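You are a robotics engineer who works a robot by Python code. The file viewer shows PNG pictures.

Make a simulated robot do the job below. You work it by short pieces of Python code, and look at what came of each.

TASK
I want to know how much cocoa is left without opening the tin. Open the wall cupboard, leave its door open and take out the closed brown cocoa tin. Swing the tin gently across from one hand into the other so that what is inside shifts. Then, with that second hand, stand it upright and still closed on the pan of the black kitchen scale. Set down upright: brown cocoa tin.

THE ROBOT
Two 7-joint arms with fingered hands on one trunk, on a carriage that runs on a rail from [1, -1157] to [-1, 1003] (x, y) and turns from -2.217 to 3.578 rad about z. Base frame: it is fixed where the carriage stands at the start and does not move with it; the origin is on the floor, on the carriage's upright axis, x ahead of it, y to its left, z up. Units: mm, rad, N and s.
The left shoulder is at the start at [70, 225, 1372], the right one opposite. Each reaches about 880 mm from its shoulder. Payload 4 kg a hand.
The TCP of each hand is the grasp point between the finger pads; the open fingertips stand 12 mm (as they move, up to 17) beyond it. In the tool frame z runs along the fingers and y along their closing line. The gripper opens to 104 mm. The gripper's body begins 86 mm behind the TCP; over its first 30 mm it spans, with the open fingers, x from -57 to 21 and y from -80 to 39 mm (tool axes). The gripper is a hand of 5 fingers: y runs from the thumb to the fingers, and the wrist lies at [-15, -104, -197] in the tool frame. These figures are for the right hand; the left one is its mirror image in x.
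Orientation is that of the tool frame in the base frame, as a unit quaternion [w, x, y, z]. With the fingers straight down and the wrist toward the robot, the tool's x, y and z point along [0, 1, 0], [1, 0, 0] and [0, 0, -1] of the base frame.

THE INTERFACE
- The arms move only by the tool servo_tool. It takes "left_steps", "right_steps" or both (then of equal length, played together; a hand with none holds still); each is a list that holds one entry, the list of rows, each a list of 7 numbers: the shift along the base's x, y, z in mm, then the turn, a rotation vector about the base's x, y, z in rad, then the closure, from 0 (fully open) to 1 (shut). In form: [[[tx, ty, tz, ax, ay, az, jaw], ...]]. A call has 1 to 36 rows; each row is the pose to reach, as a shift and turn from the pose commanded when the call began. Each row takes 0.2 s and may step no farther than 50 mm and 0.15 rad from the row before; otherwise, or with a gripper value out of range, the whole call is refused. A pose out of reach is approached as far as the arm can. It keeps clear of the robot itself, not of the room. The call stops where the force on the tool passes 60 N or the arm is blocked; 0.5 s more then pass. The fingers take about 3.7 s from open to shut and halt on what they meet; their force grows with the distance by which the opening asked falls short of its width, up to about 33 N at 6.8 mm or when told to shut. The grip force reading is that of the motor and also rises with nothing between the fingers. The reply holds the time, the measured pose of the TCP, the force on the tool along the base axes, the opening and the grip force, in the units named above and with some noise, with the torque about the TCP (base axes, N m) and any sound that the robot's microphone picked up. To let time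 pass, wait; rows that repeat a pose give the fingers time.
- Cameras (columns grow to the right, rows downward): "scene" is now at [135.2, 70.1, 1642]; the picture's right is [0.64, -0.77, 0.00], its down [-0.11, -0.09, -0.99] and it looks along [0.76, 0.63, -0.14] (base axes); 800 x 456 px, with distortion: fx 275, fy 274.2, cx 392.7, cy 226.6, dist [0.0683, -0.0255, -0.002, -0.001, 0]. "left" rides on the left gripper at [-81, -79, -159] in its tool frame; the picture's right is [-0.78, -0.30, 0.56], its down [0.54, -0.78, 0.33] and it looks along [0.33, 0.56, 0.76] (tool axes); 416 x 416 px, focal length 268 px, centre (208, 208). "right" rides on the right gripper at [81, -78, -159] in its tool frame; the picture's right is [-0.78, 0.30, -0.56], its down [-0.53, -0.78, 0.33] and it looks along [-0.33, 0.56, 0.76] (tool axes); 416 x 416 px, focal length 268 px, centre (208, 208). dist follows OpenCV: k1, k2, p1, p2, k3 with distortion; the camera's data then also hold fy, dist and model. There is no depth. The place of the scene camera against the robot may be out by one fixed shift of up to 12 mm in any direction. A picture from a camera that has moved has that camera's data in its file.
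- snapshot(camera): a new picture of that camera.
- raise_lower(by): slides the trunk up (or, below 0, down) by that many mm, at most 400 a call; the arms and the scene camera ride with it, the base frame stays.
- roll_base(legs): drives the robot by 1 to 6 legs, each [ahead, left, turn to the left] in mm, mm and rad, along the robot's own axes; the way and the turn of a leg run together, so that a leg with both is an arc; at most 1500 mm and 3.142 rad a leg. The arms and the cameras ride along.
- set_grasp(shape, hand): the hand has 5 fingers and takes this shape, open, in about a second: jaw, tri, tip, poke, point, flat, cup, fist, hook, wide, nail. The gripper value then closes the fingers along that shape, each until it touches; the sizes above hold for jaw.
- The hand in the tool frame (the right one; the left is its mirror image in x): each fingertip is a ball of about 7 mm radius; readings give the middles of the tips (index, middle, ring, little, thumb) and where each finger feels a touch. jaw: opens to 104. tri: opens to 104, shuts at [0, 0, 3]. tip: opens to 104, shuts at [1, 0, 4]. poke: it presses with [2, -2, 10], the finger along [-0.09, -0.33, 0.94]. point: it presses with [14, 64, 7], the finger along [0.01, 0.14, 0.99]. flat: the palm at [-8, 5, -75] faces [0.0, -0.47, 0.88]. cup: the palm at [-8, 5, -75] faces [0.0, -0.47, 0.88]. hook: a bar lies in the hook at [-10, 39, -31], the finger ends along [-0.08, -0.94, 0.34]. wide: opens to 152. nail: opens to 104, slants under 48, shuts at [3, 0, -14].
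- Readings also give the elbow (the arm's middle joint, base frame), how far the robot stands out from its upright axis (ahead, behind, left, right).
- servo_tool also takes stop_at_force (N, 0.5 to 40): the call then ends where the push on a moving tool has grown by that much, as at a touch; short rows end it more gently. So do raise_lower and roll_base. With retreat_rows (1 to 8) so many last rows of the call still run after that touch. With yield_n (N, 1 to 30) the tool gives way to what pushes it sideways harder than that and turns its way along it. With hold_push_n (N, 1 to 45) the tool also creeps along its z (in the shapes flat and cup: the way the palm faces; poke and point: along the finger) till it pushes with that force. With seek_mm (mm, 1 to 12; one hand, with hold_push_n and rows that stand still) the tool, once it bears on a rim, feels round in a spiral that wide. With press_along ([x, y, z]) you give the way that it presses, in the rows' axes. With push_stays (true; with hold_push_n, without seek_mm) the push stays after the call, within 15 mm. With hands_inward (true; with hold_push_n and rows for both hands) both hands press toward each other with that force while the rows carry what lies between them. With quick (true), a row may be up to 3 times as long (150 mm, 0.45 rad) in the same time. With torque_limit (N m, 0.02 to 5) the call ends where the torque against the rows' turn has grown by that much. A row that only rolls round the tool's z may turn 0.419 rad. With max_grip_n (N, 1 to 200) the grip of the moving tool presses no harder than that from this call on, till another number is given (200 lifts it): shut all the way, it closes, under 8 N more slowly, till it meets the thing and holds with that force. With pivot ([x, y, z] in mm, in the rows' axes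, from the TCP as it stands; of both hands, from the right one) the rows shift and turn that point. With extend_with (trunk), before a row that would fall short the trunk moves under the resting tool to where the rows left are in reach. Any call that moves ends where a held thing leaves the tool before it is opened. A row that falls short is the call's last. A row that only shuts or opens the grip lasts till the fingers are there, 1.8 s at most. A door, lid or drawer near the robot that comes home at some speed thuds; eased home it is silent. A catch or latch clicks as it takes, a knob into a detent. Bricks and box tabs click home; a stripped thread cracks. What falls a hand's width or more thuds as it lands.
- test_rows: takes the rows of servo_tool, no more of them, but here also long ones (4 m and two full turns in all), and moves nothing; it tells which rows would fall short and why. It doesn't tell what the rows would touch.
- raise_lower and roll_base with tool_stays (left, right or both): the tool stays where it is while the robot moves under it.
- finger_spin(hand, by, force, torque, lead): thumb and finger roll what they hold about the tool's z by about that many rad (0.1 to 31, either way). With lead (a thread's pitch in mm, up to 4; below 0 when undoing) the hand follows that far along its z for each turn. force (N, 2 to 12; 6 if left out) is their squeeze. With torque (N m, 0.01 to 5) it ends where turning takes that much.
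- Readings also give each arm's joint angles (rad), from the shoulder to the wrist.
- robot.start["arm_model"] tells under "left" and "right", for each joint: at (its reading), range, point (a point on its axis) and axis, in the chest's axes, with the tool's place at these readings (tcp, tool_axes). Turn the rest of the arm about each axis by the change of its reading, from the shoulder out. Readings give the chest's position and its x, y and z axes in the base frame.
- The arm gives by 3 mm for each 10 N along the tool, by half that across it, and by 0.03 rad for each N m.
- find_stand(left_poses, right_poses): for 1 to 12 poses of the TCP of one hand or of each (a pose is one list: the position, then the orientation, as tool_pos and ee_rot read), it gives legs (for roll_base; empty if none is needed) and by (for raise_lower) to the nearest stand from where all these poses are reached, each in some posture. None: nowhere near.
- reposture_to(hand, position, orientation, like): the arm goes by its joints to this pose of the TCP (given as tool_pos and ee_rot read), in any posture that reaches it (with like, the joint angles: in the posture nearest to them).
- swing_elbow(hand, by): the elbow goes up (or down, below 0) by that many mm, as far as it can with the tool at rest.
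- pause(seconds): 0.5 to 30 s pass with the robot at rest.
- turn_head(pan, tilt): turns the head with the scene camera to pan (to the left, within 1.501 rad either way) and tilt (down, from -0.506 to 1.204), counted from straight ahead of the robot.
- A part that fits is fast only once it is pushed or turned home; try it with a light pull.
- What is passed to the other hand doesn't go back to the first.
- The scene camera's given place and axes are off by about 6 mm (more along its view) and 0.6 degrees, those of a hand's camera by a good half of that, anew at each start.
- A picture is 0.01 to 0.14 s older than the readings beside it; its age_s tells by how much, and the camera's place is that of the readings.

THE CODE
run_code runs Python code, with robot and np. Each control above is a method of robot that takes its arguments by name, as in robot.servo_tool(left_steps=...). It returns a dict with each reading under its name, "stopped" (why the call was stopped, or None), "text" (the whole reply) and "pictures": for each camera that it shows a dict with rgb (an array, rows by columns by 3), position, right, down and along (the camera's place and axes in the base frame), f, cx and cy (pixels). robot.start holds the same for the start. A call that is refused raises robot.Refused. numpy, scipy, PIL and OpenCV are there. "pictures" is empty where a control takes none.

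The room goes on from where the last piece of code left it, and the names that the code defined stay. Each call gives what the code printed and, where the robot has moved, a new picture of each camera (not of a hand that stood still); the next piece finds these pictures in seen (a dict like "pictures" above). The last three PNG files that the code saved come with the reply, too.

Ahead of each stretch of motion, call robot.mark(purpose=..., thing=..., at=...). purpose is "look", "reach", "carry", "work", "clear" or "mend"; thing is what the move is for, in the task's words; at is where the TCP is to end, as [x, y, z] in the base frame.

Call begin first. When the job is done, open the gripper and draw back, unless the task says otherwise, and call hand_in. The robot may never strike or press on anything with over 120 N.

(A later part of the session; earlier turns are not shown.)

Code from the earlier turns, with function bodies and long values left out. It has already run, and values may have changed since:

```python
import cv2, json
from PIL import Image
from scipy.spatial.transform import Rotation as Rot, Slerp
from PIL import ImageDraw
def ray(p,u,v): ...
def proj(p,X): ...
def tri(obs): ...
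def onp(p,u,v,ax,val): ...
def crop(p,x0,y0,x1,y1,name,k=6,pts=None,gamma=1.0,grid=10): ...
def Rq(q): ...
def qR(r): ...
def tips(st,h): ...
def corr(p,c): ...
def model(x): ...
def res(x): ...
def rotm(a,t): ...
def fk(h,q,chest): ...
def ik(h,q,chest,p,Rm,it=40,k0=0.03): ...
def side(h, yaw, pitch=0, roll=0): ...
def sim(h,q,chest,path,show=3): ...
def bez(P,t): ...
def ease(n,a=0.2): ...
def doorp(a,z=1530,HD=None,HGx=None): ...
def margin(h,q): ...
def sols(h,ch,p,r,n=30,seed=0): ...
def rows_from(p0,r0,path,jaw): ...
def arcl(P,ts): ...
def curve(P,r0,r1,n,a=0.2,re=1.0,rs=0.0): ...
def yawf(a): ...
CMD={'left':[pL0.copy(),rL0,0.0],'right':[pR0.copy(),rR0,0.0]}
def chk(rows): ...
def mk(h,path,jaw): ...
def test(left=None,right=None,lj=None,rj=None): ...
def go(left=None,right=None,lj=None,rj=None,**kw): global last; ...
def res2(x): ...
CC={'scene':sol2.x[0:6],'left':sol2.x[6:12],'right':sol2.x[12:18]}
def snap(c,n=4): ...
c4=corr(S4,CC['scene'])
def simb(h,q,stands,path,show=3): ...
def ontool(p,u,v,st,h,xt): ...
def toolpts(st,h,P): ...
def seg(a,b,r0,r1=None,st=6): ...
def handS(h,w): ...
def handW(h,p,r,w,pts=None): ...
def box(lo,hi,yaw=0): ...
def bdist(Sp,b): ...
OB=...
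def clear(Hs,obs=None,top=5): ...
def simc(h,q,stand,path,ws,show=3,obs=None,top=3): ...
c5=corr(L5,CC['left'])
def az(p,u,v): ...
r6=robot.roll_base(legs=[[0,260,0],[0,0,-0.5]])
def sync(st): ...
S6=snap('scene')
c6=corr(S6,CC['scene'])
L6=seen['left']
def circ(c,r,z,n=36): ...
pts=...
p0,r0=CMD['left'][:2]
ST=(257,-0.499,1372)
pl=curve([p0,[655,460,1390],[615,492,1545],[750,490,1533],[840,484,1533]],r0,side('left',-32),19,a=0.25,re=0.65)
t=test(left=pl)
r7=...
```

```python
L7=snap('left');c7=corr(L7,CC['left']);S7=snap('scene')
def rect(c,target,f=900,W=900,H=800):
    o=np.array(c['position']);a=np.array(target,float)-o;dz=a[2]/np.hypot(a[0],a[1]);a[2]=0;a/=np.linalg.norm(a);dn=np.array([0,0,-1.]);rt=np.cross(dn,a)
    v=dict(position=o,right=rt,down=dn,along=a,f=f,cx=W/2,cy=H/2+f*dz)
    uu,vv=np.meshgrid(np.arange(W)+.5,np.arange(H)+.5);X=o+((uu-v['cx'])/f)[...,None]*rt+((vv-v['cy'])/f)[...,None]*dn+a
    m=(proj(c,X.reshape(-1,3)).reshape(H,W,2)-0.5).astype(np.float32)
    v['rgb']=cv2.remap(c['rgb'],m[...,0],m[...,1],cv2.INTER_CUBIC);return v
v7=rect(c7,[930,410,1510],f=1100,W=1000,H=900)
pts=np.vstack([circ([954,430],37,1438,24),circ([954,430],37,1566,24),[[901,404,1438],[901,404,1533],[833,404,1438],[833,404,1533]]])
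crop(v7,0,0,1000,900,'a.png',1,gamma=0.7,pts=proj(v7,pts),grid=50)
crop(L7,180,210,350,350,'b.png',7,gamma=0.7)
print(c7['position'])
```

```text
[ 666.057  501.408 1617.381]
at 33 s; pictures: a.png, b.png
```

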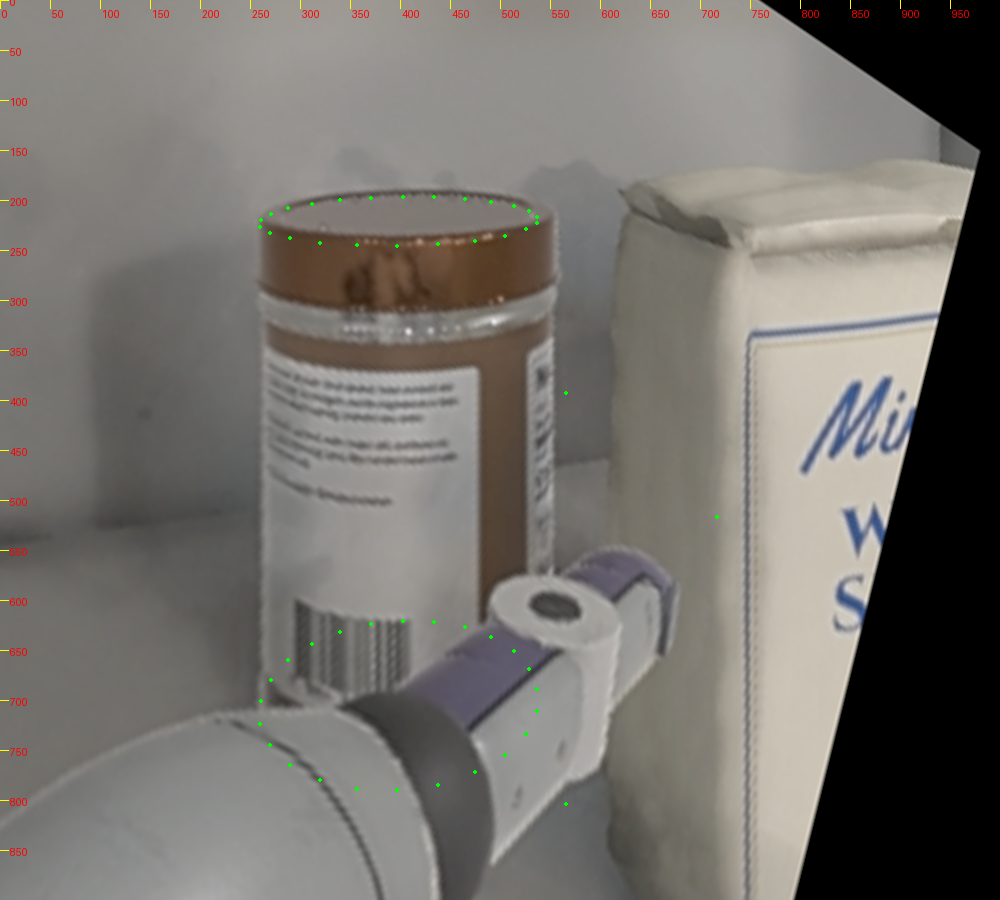

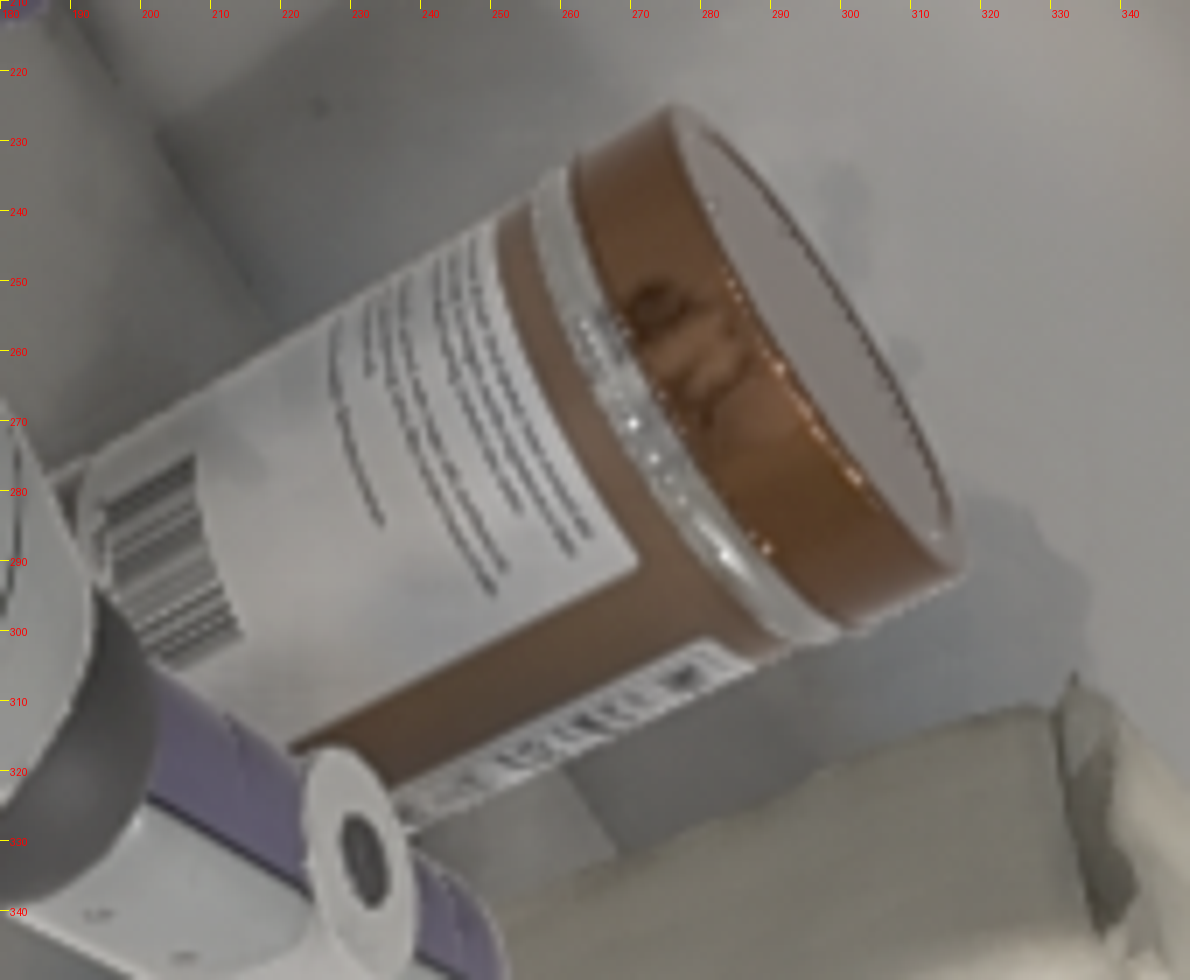

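```python
c6L=corr(L6,CC['left'])
A=[];b=[];W=[]
for (o,d),sg,w in [(az(v7,262,450),1,1),(az(v7,553,450),-1,1),(az(c5,400,129),1,0.5),(az(c4,461.9,235),1,0.4),(az(c6,378.3,235),1,0.25)]:
    n=np.array([d[1],-d[0]]);A.append(np.r_[n,-sg]*w);b.append(n@o*w);W.append(w)
x,*_=np.linalg.lstsq(np.array(A),np.array(b),rcond=None);print('tin',x,(np.array(A)@x-b)/W)
TC=x[:2];TR=x[2]
o=c7['position'];dist=np.linalg.norm(TC-o[:2])
def zat(v,u,vv,rng):
    o,d=ray(v,u,vv);return o[2]+d[2]/np.hypot(d[0],d[1])*rng
print('top',zat(v7,408,242,dist-TR),zat(v7,408,190,dist+TR),'lid bottom',zat(v7,408,314,dist-TR-1))
for nm,(o,d) in [('L7 rear',az(v7,608,450)),('L7 front',az(v7,745,450)),('L5',az(c5,408,174)),('S4',az(c4,464.7,235)),('S6',az(c6,391,235)),('S6 right',az(c6,427.3,235)),('S4 right',az(c4,504.6,228))]:
    print(nm,[(xx,round(o[1]+d[1]/d[0]*(xx-o[0]),1)) for xx in (835,850,870,890,905)])
print('sugar top corners',tri([(v7,745,250),(c4,466.5,213.3),(c6,392.3,215.5)]),tri([(v7,750,334),(c4,466,218.7),(c6,392.3,221.3)]),tri([(v7,622,192),(c6,395.5,212.5)]))
print('floor/back',onp(v7,100,530,2,1438),onp(v7,580,462,2,1438),onp(v7,622,870,2,1438))
```

```text
tin [955.907 427.086  38.95 ] [ 0.047  0.004  0.06   0.779 -2.923]
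top 1566.7148845106385 1567.481404648657 lid bottom 1549.9977867996754
L7 rear [(835, np.float64(423.7)), (850, np.float64(416.8)), (870, np.float64(407.6)), (890, np.float64(398.4)), (905, np.float64(391.5))]
L7 front [(835, np.float64(397.2)), (850, np.float64(388.0)), (870, np.float64(375.7)), (890, np.float64(363.3)), (905, np.float64(354.1))]
L5 [(835, np.float64(416.6)), (850, np.float64(412.8)), (870, np.float64(407.7)), (890, np.float64(402.6)), (905, np.float64(398.8))]
S4 [(835, np.float64(405.3)), (850, np.float64(412.3)), (870, np.float64(421.6)), (890, np.float64(430.9)), (905, np.float64(437.9))]
S6 [(835, np.float64(400.5)), (850, np.float64(403.5)), (870, np.float64(407.6)), (890, np.float64(411.7)), (905, np.float64(414.8))]
S6 right [(835, np.float64(309.2)), (850, np.float64(310.3)), (870, np.float64(311.7)), (890, np.float64(313.0)), (905, np.float64(314.1))]
S4 right [(835, np.float64(302.5)), (850, np.float64(307.2)), (870, np.float64(313.6)), (890, np.float64(319.9)), (905, np.float64(324.7))]
sugar top corners (array([ 831.625,  398.581, 1578.181]), [0.9, 2.1, 2.3]) (array([ 830.107,  398.506, 1563.869]), [1.0, 2.3, 2.5]) (array([ 883.824,  397.869, 1581.352]), [0.1, 0.1])
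floor/back [1083.525  507.829 1438.   ] [1084.01   321.742 1438.   ] [ 878.773  400.264 1438.   ]
at 33 s; pictures: none, as the robot has not moved
```

```python
sync(r7);ST=(259,-0.498,1371.5)
SUG=np.array([[828,310],[828,402],[850,407],[870,407.6],[902,393],[902,310]],np.float32)
def sugd(Sp): return min(-cv2.pointPolygonTest(SUG,(float(a[0]),float(a[1])),True)-a[3] for a in Sp if a[2]-a[3]<1585)
def cyld(Sp,c,r=39,H=129,Rc=None):
    d=Sp[:,:3]-c
    if Rc is not None:d=Rc.inv().apply(d)
    a=np.hypot(d[:,0],d[:,1])-r;b=np.abs(d[:,2]-H/2)-H/2
    return (np.hypot(np.maximum(a,0),np.maximum(b,0))+np.minimum(np.maximum(a,b),0)-Sp[:,3]).min()
TB=np.r_[TC,1438];ZG=1532.;rg=side('left',-42)
th=np.array([0,-59.2,2.0])
p0,r0=CMD['left'][:2]
pg=np.r_[TC,ZG]+rg.apply([0,0,3]);pgo=pg+rg.apply([0,7.0,0])
t0=p0+r0.apply(th);t1=pgo+rg.apply(th)
tp=curve([t0,[870,432,ZG],t1-rg.apply([0,-4.5,38]),t1],r0,rg,14,a=0.35)
plin=[(x-r.apply(th),r) for x,r in tp]
OB2={k:v for k,v in OB.items() if k!='sugar'}
for p,r in plin:
    Hs=handW('left',p,r,104);print(p.round(1),(p+r.apply(th)).round(1),'sugar',round(sugd(np.vstack([Hs['thumb'],Hs['palm'],Hs['wrist']])),1),'tin',round(cyld(Hs['thumb'],TB),1),round(cyld(Hs['fingers'],TB),1),clear(Hs,OB2,1))
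def topview(items,name,x0=700,x1=1100,y0=280,y1=640,k=2.5):
    im=Image.new('RGB',(int((y1-y0)*k),int((x1-x0)*k)),'white');d=ImageDraw.Draw(im);f=lambda x,y:((y1-y)*k,(x1-x)*k)
    for kind,v,col in items:
        if kind=='s':
            for a in v: u,w=f(a[0],a[1]);d.ellipse([u-a[3]*k,w-a[3]*k,u+a[3]*k,w+a[3]*k],outline=col)
        else: d.polygon([f(*a[:2]) for a in v],outline=col)
    im.save(name)
topview([('p',SUG,'blue'),('s',[[*TB,39]],'brown'),('p',[[789,604],[1084,604],[1084,143],[789,143]],'black'),('s',np.vstack(list(handW('left',*plin[-1],104).values())),'purple'),('s',[[*x,8] for x,r in tp],'green')],'a.png')
t=test(left=plin)
```

```text
[ 845.1  485.4 1532.2] [ 815.   434.4 1532. ] sugar 27.1 tin 94.0 84.8 [(36.7, 'palm', 'floor')]
[ 851.   484.9 1532.2] [ 820.6  434.  1532. ] sugar 25.2 tin 88.5 80.5 [(36.5, 'palm', 'floor')]
[ 860.2  483.7 1532.2] [ 829.2  433.3 1532. ] sugar 22.5 tin 79.8 74.1 [(36.4, 'palm', 'floor')]
[ 871.7  481.9 1532.2] [ 840.   431.8 1532. ] sugar 18.7 tin 69.0 66.3 [(36.4, 'palm', 'floor')]
[ 884.2  479.1 1532.1] [ 851.7  429.6 1532. ] sugar 14.9 tin 57.2 58.1 [(36.3, 'palm', 'floor')]
[ 896.7  475.4 1532.1] [ 863.3  426.4 1532. ] sugar 11.4 tin 45.6 50.3 [(36.3, 'palm', 'floor')]
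[ 908.8  470.7 1532.1] [ 874.6  422.3 1532. ] sugar 8.0 tin 34.4 43.0 [(36.3, 'palm', 'floor')]
[ 920.4  465.  1532.1] [ 885.5  417.2 1532. ] sugar 7.7 tin 24.1 36.3 [(36.2, 'palm', 'floor')]
[ 931.5  458.2 1532.1] [ 895.8  411.  1532. ] sugar 6.3 tin 15.2 30.4 [(36.2, 'palm', 'floor')]
[ 941.9  450.5 1532. ] [ 905.4  403.8 1532. ] sugar 3.8 tin 8.7 25.1 [(36.1, 'palm', 'floor')]
[ 950.7  442.8 1532. ] [ 913.5  396.6 1532. ] sugar 4.2 tin 5.4 19.8 [(36.1, 'palm', 'floor')]
[ 957.3  436.2 1532. ] [ 919.6  390.5 1532. ] sugar 4.9 tin 3.3 15.9 [(36.0, 'palm', 'floor')]
[ 961.4  431.8 1532. ] [ 923.4  386.4 1532. ] sugar 5.6 tin 2.1 13.3 [(35.3, 'wrist', 'floor')]
[ 962.8  430.3 1532. ] [ 924.7  384.9 1532. ] sugar 5.5 tin 1.6 12.3 [(34.6, 'wrist', 'floor')]
{'left_steps': (np.float64(13.0), np.float64(0.016))}
every row is in reach
left fingertips at the last pose, as now bent (base frame): [[1002.0, 470.0, 1538.0], [1004.0, 471.0, 1521.0], [1001.0, 474.0, 1504.0], [985.0, 485.0, 1489.0], [923.0, 384.0, 1532.0]]
at 33 s; pictures: scene, a.png
```

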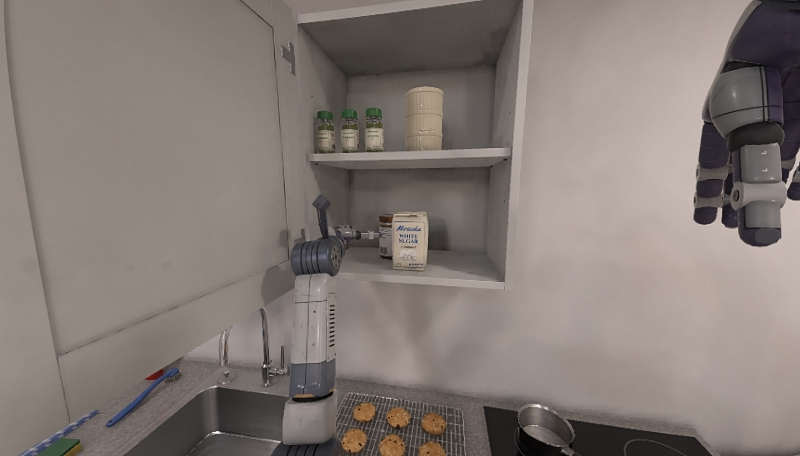

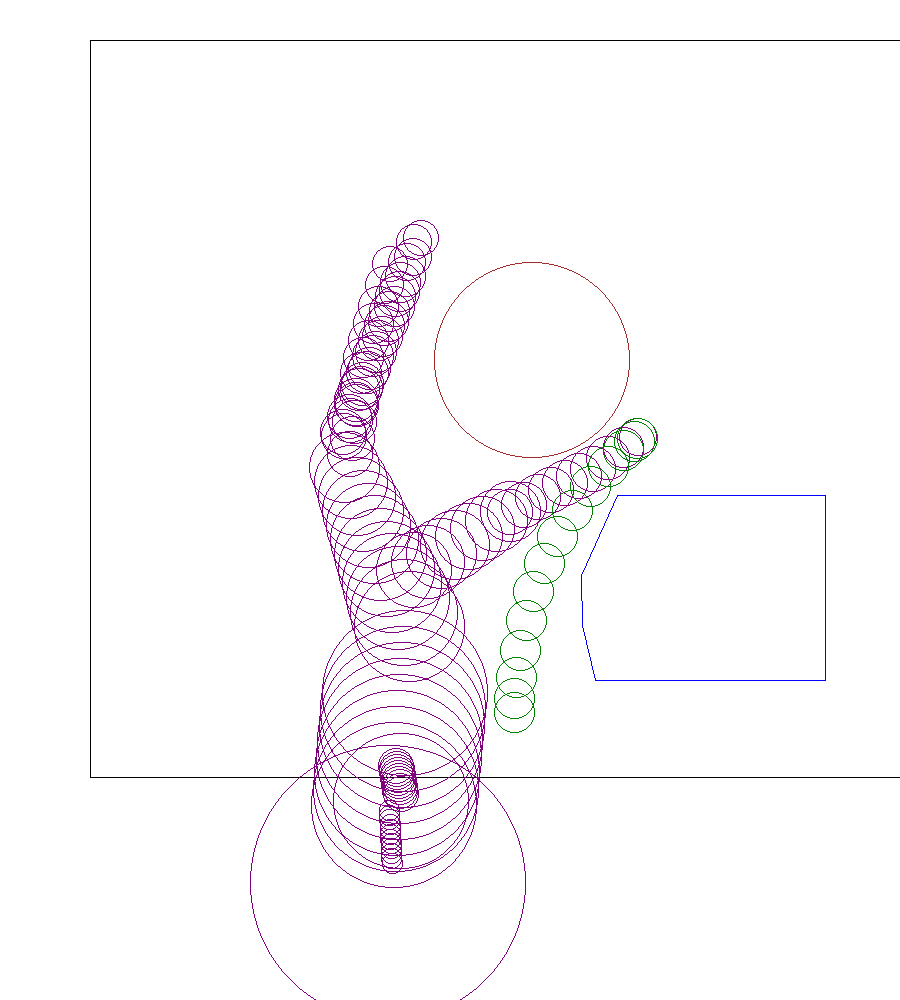

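```python
pgo=pg+rg.apply([0,6.0,0]);t1=pgo+rg.apply(th)
tp=curve([t0,[875,435,ZG],t1-rg.apply([0,-8,38]),t1],r0,rg,16,a=0.4)
plin=[(x-r.apply(th),r) for x,r in tp]
print([(round(sugd(handW('left',p,r,104)['thumb']),1),round(cyld(handW('left',p,r,104)['thumb'],TB),1)) for p,r in plin[7:]])
robot.mark(purpose='reach',thing='brown cocoa tin',at=[float(v) for v in pg])
r8=go(left=plin,lj=0)
L8=snap('left');c8=corr(L8,CC['left']);v8=rect(c8,[950,420,1520],f=700,W=1000,H=900)
pts=np.vstack([circ(TC,39,1438,24),circ(TC,39.5,1567,24),tips(r8,'left')])
crop(v8,0,0,1000,900,'a.png',1,gamma=0.7,pts=proj(v8,pts),grid=50)
```

```text
[(np.float64(10.6), np.float64(33.1)), (np.float64(10.3), np.float64(23.4)), (np.float64(8.8), np.float64(14.9)), (np.float64(6.1), np.float64(8.8)), (np.float64(4.3), np.float64(5.5)), (np.float64(4.7), np.float64(4.1)), (np.float64(4.6), np.float64(3.2)), (np.float64(4.6), np.float64(2.8)), (np.float64(4.5), np.float64(2.6))]
t: 37.0
left_tool_pos: [960.8, 429.6, 1531.7]
left_ee_rot: [0.663, 0.248, 0.66, -0.253]
left_force: [0.3, 0.7, 0.8]
left_wrist_torque: [-0.01, -0.01, 0.01]
left_gripper_width: 98.2
left_finger_force: 0.1
left_shape: jaw
left_fingertips: [[-6.3, 57.8, 3.0], [10.8, 59.6, 4.2], [28.1, 59.2, 0.2], [43.2, 56.8, -18.9], [0.8, -59.2, 2.0]]
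left_joint angles: [1.286, 0.515, 0.279, 1.023, 0.202, -0.801, 1.304]
left_elbow: [504.5, 441.3, 1310.4]
right_tool_pos: [409.2, 67.7, 1620.5]
right_ee_rot: [0.0, 0.859, 0.512, 0.0]
right_force: [0.4, 0.0, 0.2]
right_wrist_torque: [-0.01, -0.02, -0.01]
right_gripper_width: 103.5
right_finger_force: 0.2
right_shape: jaw
right_fingertips: [[5.6, 57.4, 2.7], [-10.7, 58.7, 3.5], [-28.0, 59.5, 0.1], [-42.7, 56.3, -19.0], [-0.2, -58.7, 1.3]]
right_joint angles: [2.354, 0.086, -1.162, 1.154, 1.529, -2.009, 1.087]
right_elbow: [156.1, -92.8, 1617.1]
left joints allow a turn about the tool's z of: [0.524, -1.047]
trunk travel left (down, up): [-867.0, 73.0]
robot x, y, heading: [0.3, 255.9, -0.499]
stands out: [893.0, 571.0, 906.0, 1498.0]
chest position: [-0.5, 259.6, 1371.3]
chest axes: [[0.8786, -0.4775, 0.0], [0.4775, 0.8786, 0.0], [0.0, 0.0, 1.0]]
head pan, tilt: [0.689, 0.136]
at 37 s; pictures: scene, left, a.png
```

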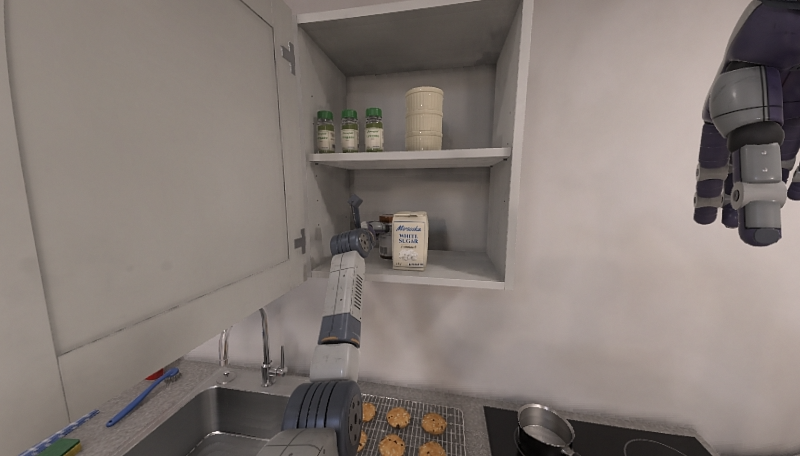

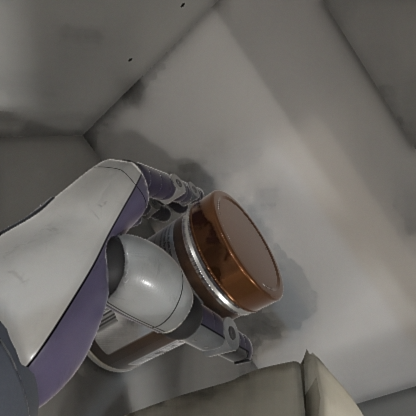

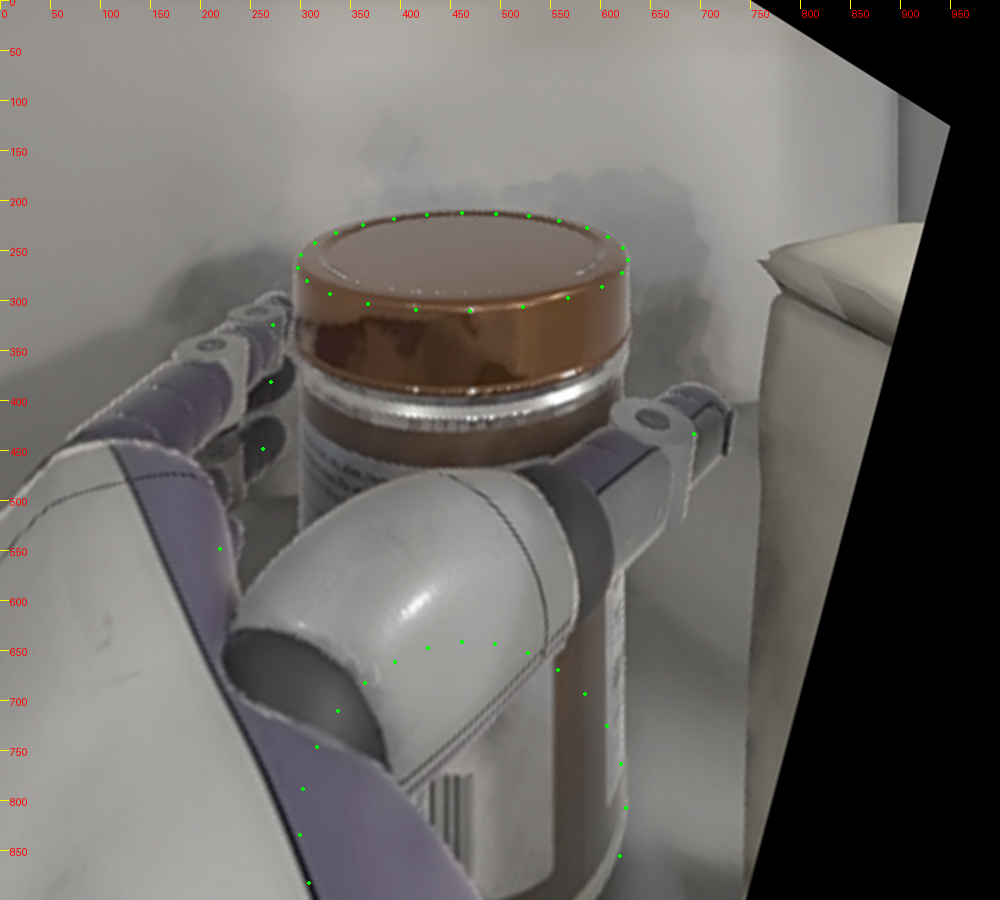

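```python
pgc=pg+rg.apply([0,1.0,0.5])
pl=[(pgo+(pgc-pgo)*t,rg) for t in (0.15,0.55,1,1,1)]
robot.mark(purpose='reach',thing='brown cocoa tin',at=[float(v) for v in pgc])
r9=go(left=pl,lj=[0.06,0.11,0.16,1,1],max_grip_n=18)
```

```text
t: 39.1
left_tool_pos: [957.2, 427.0, 1530.3]
left_ee_rot: [0.662, 0.247, 0.66, -0.253]
left_force: [1.4, 0.4, 0.9]
left_mean force: [0.6, -0.62, -0.22]
left_wrist_torque: [0.05, -0.04, -0.07]
left_gripper_width: 77.4
left_finger_force: 17.9
left_shape: jaw
left_fingertips: [[-6.4, 45.2, 4.0], [11.1, 44.3, 3.8], [28.1, 47.0, -0.2], [41.9, 45.8, -14.3], [0.2, -40.0, 4.2]]
left_touch: [[-6.3, 42.3, -3.4], [10.8, 39.6, 2.4], [28.5, 40.3, -0.9], [42.8, 40.3, -18.1], [-0.9, -34.7, -0.1]]
left_joint angles: [1.278, 0.506, 0.279, 1.042, 0.194, -0.812, 1.312]
left_elbow: [505.1, 436.7, 1306.7]
right_tool_pos: [409.6, 67.6, 1620.4]
right_ee_rot: [0.0, 0.859, 0.512, 0.0]
right_force: [0.2, -0.1, 0.6]
right_mean force: [0.01, -0.03, 0.02]
right_wrist_torque: [0.0, 0.0, -0.01]
right_gripper_width: 103.5
right_finger_force: 0.0
right_shape: jaw
right_fingertips: [[5.6, 57.4, 2.7], [-10.7, 58.7, 3.5], [-28.0, 59.5, 0.1], [-42.7, 56.3, -19.0], [-0.2, -58.7, 1.3]]
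right_joint angles: [2.354, 0.086, -1.162, 1.154, 1.529, -2.009, 1.087]
right_elbow: [156.1, -92.8, 1617.1]
left joints allow a turn about the tool's z of: [0.698, -1.047]
trunk travel left (down, up): [-867.0, 73.0]
robot x, y, heading: [0.3, 256.0, -0.499]
stands out: [893.0, 571.0, 906.0, 1498.0]
chest position: [-0.1, 259.5, 1371.3]
chest axes: [[0.8786, -0.4775, -0.0003], [0.4775, 0.8786, -0.0001], [0.0003, -0.0001, 1.0]]
head pan, tilt: [0.689, 0.136]
at 39 s; pictures: scene, left
```

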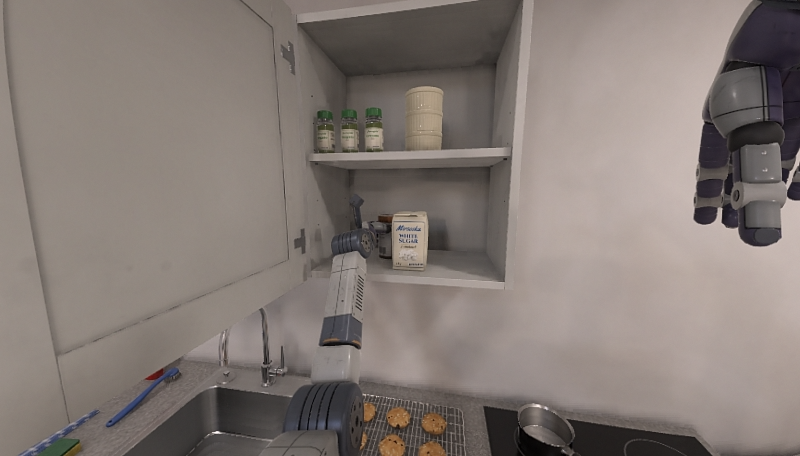

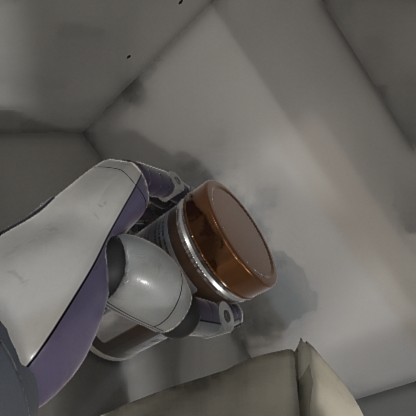

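```python
L9=snap('left');c9=corr(L9,CC['left']);v9=rect(c9,[950,420,1505],f=700,W=1000,H=1000)
pts=np.vstack([circ(TC,39,1438,24),circ(TC,39.5,1567,24),tips(r9,'left')])
crop(v9,0,0,1000,1000,'a.png',1,gamma=0.6,pts=proj(v9,pts),grid=50)
S9=snap('scene');crop(S9,350,200,435,285,'b.png',10,gamma=0.7)
```

```text
at 39 s; pictures: a.png, b.png
```

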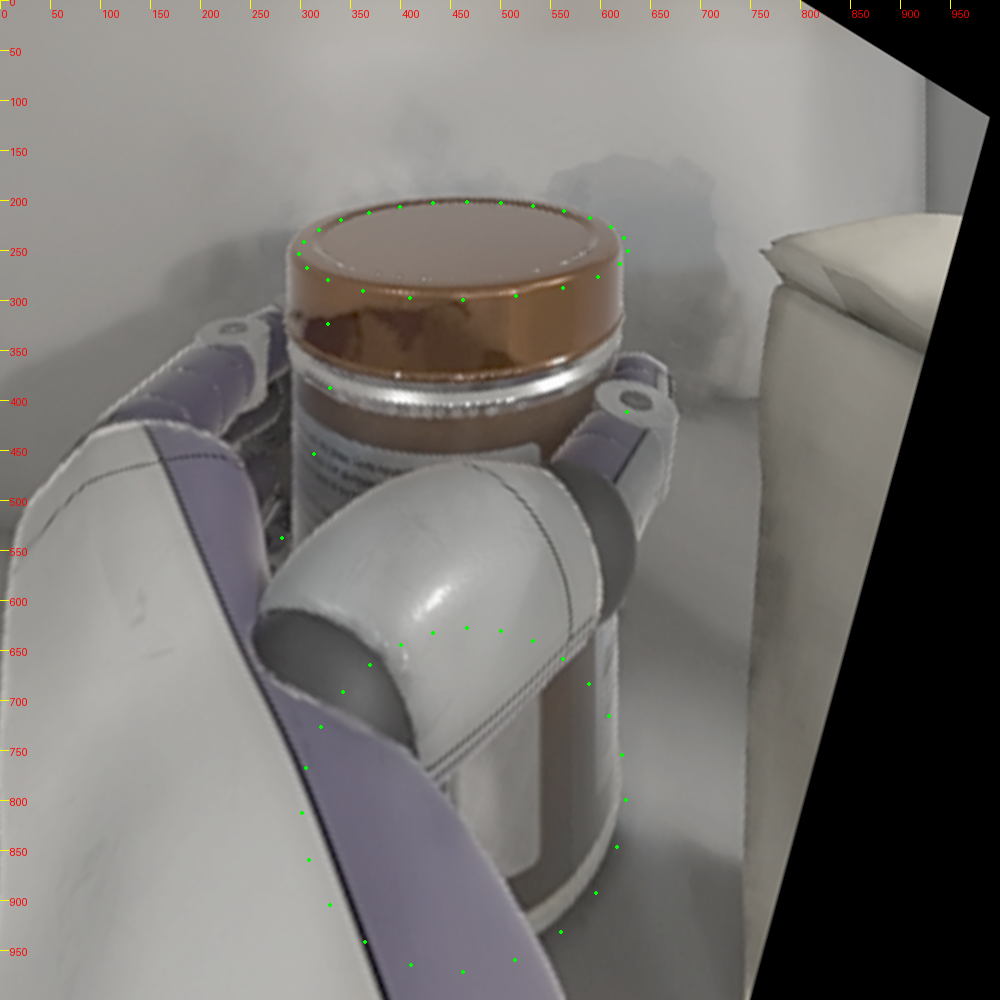

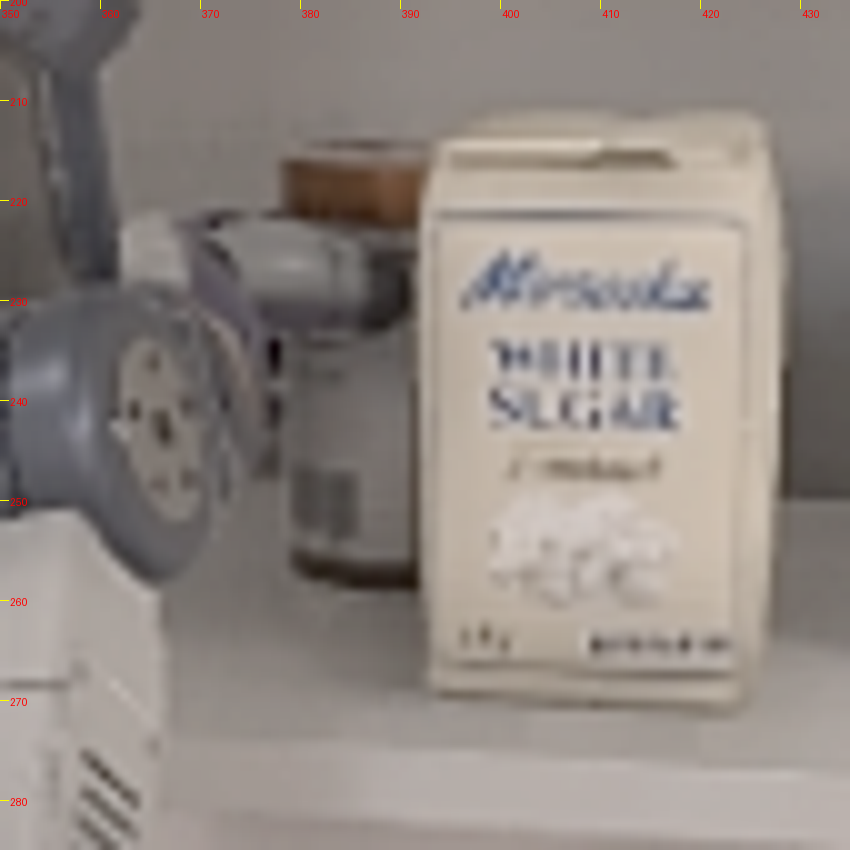

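```python
from scipy.spatial.distance import cdist
pL,rL=np.array(r9['left_tool_pos']),Rq(r9['left_ee_rot'])
tinL=rL.inv().apply(np.array([957.5,428.5,1438])-pL);print('tin bottom in left tool',tinL)
def hh(A,B):
    return min((round(float((cdist(a[:,:3],b[:,:3])-a[:,3:4]-b[:,3][None]).min()),1),ka,kb) for ka,a in A.items() for kb,b in B.items())
for half in (45,50,55,60):
  for hR,pit in ((58,10),(60,0),(62,15),(56,15)):
    rl=side('left',-half);pl_=-rl.apply(tinL);rr=side('right',half,pit);pr_=np.array([0,0,hR])+rr.apply([0,-1,2])
    HR=handW('right',pr_,rr,104);HRc=handW('right',pr_,rr,78)
    dirn=side('right',half).apply([0,0,1])
    a=min(hh(handW('left',pl_+dirn*d,rl,78),HR) for d in range(0,80,8))
    b=min(hh(handW('left',pl_-rl.apply([0,0,d]),rl,100),HRc) for d in range(0,80,8))
    low=min((v[:,2]-v[:,3]).min() for v in HR.values())
    print(half,hR,pit,'in',a,'out',b,'lowest',round(low,1))
```

```text
tin bottom in left tool [92.283  1.964 -1.289]
45 58 10 in (4.9, 'thumb', 'thumb') out (0.1, 'thumb', 'thumb') lowest 10.5
45 60 0 in (6.2, 'palm', 'thumb') out (8.9, 'thumb', 'thumb') lowest -10.0
45 62 15 in (-3.2, 'thumb', 'thumb') out (-9.3, 'thumb', 'thumb') lowest 16.2
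45 56 15 in (2.3, 'thumb', 'thumb') out (-3.7, 'thumb', 'thumb') lowest 10.2
50 58 10 in (6.3, 'thumb', 'thumb') out (1.8, 'thumb', 'thumb') lowest 10.5
50 60 0 in (9.8, 'palm', 'thumb') out (9.7, 'thumb', 'thumb') lowest -10.0
50 62 15 in (-1.3, 'thumb', 'thumb') out (-7.0, 'thumb', 'thumb') lowest 16.2
50 56 15 in (3.7, 'thumb', 'thumb') out (-1.5, 'thumb', 'thumb') lowest 10.2
55 58 10 in (6.9, 'thumb', 'thumb') out (3.2, 'thumb', 'thumb') lowest 10.5
55 60 0 in (13.4, 'thumb', 'thumb') out (10.2, 'thumb', 'thumb') lowest -10.0
55 62 15 in (-0.3, 'thumb', 'thumb') out (-5.2, 'thumb', 'thumb') lowest 16.2
55 56 15 in (4.4, 'thumb', 'thumb') out (-0.2, 'thumb', 'thumb') lowest 10.2
60 58 10 in (8.6, 'thumb', 'thumb') out (3.7, 'thumb', 'thumb') lowest 10.5
60 60 0 in (14.6, 'thumb', 'thumb') out (11.1, 'thumb', 'thumb') lowest -10.0
60 62 15 in (1.7, 'thumb', 'thumb') out (-4.8, 'thumb', 'thumb') lowest 16.2
60 56 15 in (6.1, 'thumb', 'thumb') out (0.6, 'thumb', 'thumb') lowest 10.2
at 39 s; pictures: none, as the robot has not moved
```

```python
sync(r9)
Bb=Rot.from_euler('z',-0.498);ob=np.array([0,258,0.]);HDG=np.degrees(-0.498)
def bw(p): return Bb.apply(p)+ob
TH=bw([555,0,1205]);rlH=side('left',HDG-55);plH=TH-rlH.apply(tinL)
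rrH=side('right',HDG+60,4);prH=TH+[0,0,61]+rrH.apply([0,-1.5,2]);dirn=side('right',HDG+60).apply([0,0,1])
print(TH,plH,prH)
p0,r0=CMD['left'][:2]
pex=np.array([655,470,1535.])
plout=curve([p0,p0+[-8,18,34],[905,505,1548],[800,495,1552],pex],r0,side('left',-30),30,a=0.25,re=0.6)
def tinS(p,r): return seg(p+r.apply(tinL+[-39,0,0]),p+r.apply(tinL+[-90,0,0]),39)
for p,r in plout[:24:2]:
    Hs=handW('left',p,r,78);print(p.round(1),'sugar',round(sugd(Hs['thumb']),1),round(sugd(tinS(p,r)),1),clear(Hs,OB2,2))
qL=simc('left',r9['left_joint angles'],ST,plout,78,10)
pR,rR=CMD['right'][:2]
prw=curve([pR,bw([560,-30,1560]),bw([600,-40,1380]),prH],rR,rrH,30,a=0.15)
qR_=simc('right',r9['right_joint angles'],ST,prw,104,3,top=1)
t=test(left=plout,right=prw)
```

```text
[ 487.59    -7.107 1205.   ] [ 485.784   -8.609 1297.283] [ 488.508   -4.786 1265.86 ]
[ 956.9  427.7 1531.5] sugar 7.8 27.2 [(34.9, 'palm', 'floor'), (37.1, 'wrist', 'floor')]
[ 953.2  434.1 1539.4] sugar 10.3 28.1 [(42.8, 'palm', 'floor'), (45.8, 'fingers', 'floor')]
[ 941.7  447.9 1547.4] sugar 14.2 30.5 [(50.9, 'palm', 'floor'), (54.0, 'fingers', 'floor')]
[ 921.7  463.1 1551. ] sugar 19.0 34.9 [(50.0, 'wrist', 'door'), (54.7, 'palm', 'floor')]
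[ 897.5  474.5 1551.6] sugar 20.4 35.3 [(46.1, 'wrist', 'door'), (50.4, 'palm', 'lwall')]
[ 871.6  481.7 1551. ] sugar 27.5 37.4 [(44.8, 'palm', 'lwall'), (45.7, 'wrist', 'door')]
[ 845.1  485.7 1549.8] sugar 35.9 42.2 [(42.3, 'palm', 'door'), (42.6, 'palm', 'lwall')]
[ 818.3  487.3 1548.4] sugar 46.8 48.6 [(39.9, 'palm', 'door'), (41.3, 'fingers', 'door')]
[ 791.5  486.9 1546.8] sugar 64.7 55.7 [(41.5, 'palm', 'door'), (42.6, 'fingers', 'door')]
[ 764.7  485.3 1545. ] sugar 86.6 67.5 [(43.8, 'palm', 'door'), (44.9, 'fingers', 'door')]
[ 738.1  482.5 1543. ] sugar 110.1 83.4 [(46.9, 'palm', 'door'), (48.0, 'fingers', 'door')]
[ 711.5  479.  1540.8] sugar 134.4 102.1 [(50.9, 'palm', 'door'), (52.0, 'fingers', 'door')]
0 [ 957.  428. 1531.] [ 1.28  0.51  0.28  1.05  0.19 -0.82  1.31] 0.0 el [ 503.  436. 1305.] [(1.7, 'thumb', 'sugar'), (34.9, 'palm', 'floor'), (37.1, 'wrist', 'floor')]
10 [ 872.  482. 1551.] [ 1.13  0.51  0.38  1.48  0.06 -1.1   1.4 ] 0.0 el [ 491.  444. 1263.] [(30.4, 'thumb', 'sugar'), (44.8, 'palm', 'lwall'), (45.7, 'wrist', 'door')]
20 [ 738.  483. 1543.] [ 0.97  0.44  0.47  2.02 -0.   -1.48  1.41] 0.0 el [ 472.  435. 1215.] [(46.9, 'palm', 'door'), (48.0, 'fingers', 'door'), (60.1, 'wrist', 'door')]
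29 [ 655.  470. 1535.] [ 0.95  0.41  0.49  2.3  -0.01 -1.72  1.39] 0.0 el [ 466.  426. 1206.] [(60.9, 'palm', 'door'), (62.0, 'fingers', 'door'), (74.1, 'wrist', 'door')]
0 [ 411.   66. 1619.] [ 2.36  0.09 -1.18  1.16  1.54 -1.99  1.09] 0.0 el [ 154.  -96. 1618.] [(326.4, 'fingers', 'rwall')]
3 [ 427.   42. 1602.] [ 2.3   0.21 -1.2   1.29  1.54 -1.87  1.2 ] 0.0 el [ 146. -135. 1601.] [(319.1, 'fingers', 'rwall')]
6 [ 446.   14. 1571.] [ 2.2   0.35 -1.21  1.47  1.5  -1.72  1.35] 0.0 el [ 135. -182. 1569.] [(313.9, 'fingers', 'rwall')]
9 [ 462.   -7. 1534.] [ 2.08  0.48 -1.22  1.64  1.42 -1.56  1.51] 0.0 el [ 122. -222. 1530.] [(312.6, 'fingers', 'rwall')]
12 [ 475.  -23. 1493.] [ 1.95  0.59 -1.22  1.81  1.3  -1.41  1.68] 0.0 el [ 107. -254. 1487.] [(313.4, 'fingers', 'rwall')]
15 [ 485.  -32. 1449.] [ 1.8   0.68 -1.22  1.97  1.11 -1.27  1.88] 0.0 el [  93. -275. 1440.] [(314.8, 'fingers', 'rwall')]
18 [ 491.  -35. 1404.] [ 1.6   0.74 -1.21  2.09  0.85 -1.16  2.09] 0.0 el [  82. -287. 1387.] [(316.0, 'fingers', 'floor')]
21 [ 494.  -33. 1358.] [ 1.35  0.76 -1.16  2.18  0.53 -1.1   2.29] 0.0 el [  74. -287. 1322.] [(320.3, 'fingers', 'floor')]
24 [ 494.  -23. 1314.] [ 1.04  0.71 -1.08  2.22  0.18 -1.05  2.45] 0.0 el [  64. -268. 1244.] [(329.6, 'fingers', 'floor')]
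27 [ 490.   -9. 1275.] [ 0.73  0.61 -0.97  2.22 -0.14 -0.99  2.52] 0.0 el [  45. -227. 1165.] [(307.2, 'fingers', 'counter')]
29 [ 489.   -5. 1266.] [ 0.62  0.55 -0.9   2.21 -0.21 -0.95  2.49] 0.0 el [  37. -204. 1136.] [(296.8, 'fingers', 'counter')]
{'left_steps': (np.float64(13.4), np.float64(0.017)), 'right_steps': (np.float64(15.2), np.float64(0.059))}
every row is in reach
left fingertips at the last pose, as now bent (base frame): [[683.0, 504.0, 1543.0], [682.0, 505.0, 1526.0], [679.0, 508.0, 1509.0], [667.0, 515.0, 1495.0], [639.0, 431.0, 1537.0]]
right fingertips at the last pose, as now bent (base frame): [[521.0, -52.0, 1272.0], [521.0, -53.0, 1255.0], [517.0, -56.0, 1238.0], [499.0, -64.0, 1224.0], [458.0, 47.0, 1266.0]]
at 39 s; pictures: scene
```

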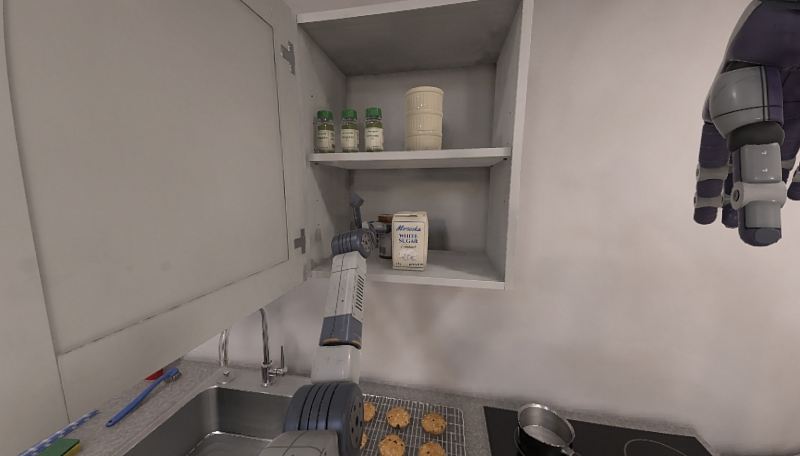

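```python
pex=np.array([680,475,1540.])
plout=curve([p0,p0+[-8,18,34],[905,505,1548],[800,497,1552],pex],r0,side('left',-32),24,a=0.3,re=0.6)
prw=curve([pR,bw([545,-20,1560]),bw([590,-30,1380]),prH],rR,rrH,24,a=0.2)
t=test(left=plout,right=prw)
if t['text'].startswith('every row'):
    robot.mark(purpose='carry',thing='brown cocoa tin',at=[float(v) for v in pex])
    r10=go(left=plout,right=prw,lj=1,rj=0)
```

```text
{'left_steps': (np.float64(16.3), np.float64(0.018)), 'right_steps': (np.float64(19.4), np.float64(0.077))}
every row is in reach
left fingertips at the last pose, as now bent (base frame): [[709.0, 508.0, 1548.0], [708.0, 509.0, 1531.0], [706.0, 513.0, 1514.0], [694.0, 519.0, 1500.0], [663.0, 437.0, 1542.0]]
right fingertips at the last pose, as now bent (base frame): [[521.0, -52.0, 1272.0], [521.0, -53.0, 1255.0], [517.0, -56.0, 1238.0], [499.0, -64.0, 1224.0], [458.0, 47.0, 1266.0]]
t: 45.2
left_tool_pos: [681.4, 473.7, 1541.4]
left_ee_rot: [0.678, 0.198, 0.679, -0.197]
left_force: [0.5, -0.5, -4.2]
left_wrist_torque: [-0.02, -0.01, -0.02]
left_gripper_width: 74.4
left_finger_force: 17.9
left_shape: jaw
left_fingertips: [[-5.7, 44.2, 5.2], [11.1, 44.3, 3.8], [28.0, 46.2, 0.0], [43.0, 47.2, -13.1], [0.2, -40.0, 4.2]]
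left_touch: [[-6.2, 41.8, -3.2], [10.9, 40.3, 2.7], [27.9, 41.5, -0.9], [43.7, 38.5, -17.4], [-0.1, -34.9, -0.4]]
left_joint angles: [0.908, 0.522, 0.469, 2.204, 0.105, -1.648, 1.494]
left_elbow: [464.1, 463.9, 1206.1]
right_tool_pos: [486.9, -4.5, 1266.9]
right_ee_rot: [-0.186, 0.705, 0.197, 0.656]
right_force: [0.7, -0.7, 0.0]
right_wrist_torque: [-0.02, -0.03, 0.0]
right_gripper_width: 103.5
right_finger_force: 0.0
right_shape: jaw
right_fingertips: [[5.6, 57.4, 2.7], [-10.7, 58.7, 3.5], [-28.0, 59.5, 0.1], [-42.7, 56.3, -19.0], [-0.2, -58.7, 1.3]]
right_joint angles: [0.808, 0.653, -1.114, 2.217, -0.251, -0.997, 2.716]
right_elbow: [45.2, -238.4, 1183.7]
left joints allow a turn about the tool's z of: [1.571, -0.524]
right joints allow a turn about the tool's z of: [1.92, -1.047]
trunk travel left (down, up): [-867.0, 73.0]
robot x, y, heading: [0.3, 255.9, -0.499]
stands out: [893.0, 571.0, 906.0, 1498.0]
chest position: [0.0, 259.7, 1371.2]
chest axes: [[0.8786, -0.4775, -0.0003], [0.4775, 0.8786, -0.0003], [0.0003, 0.0001, 1.0]]
head pan, tilt: [0.689, 0.136]
at 45 s; pictures: scene, right, left
```

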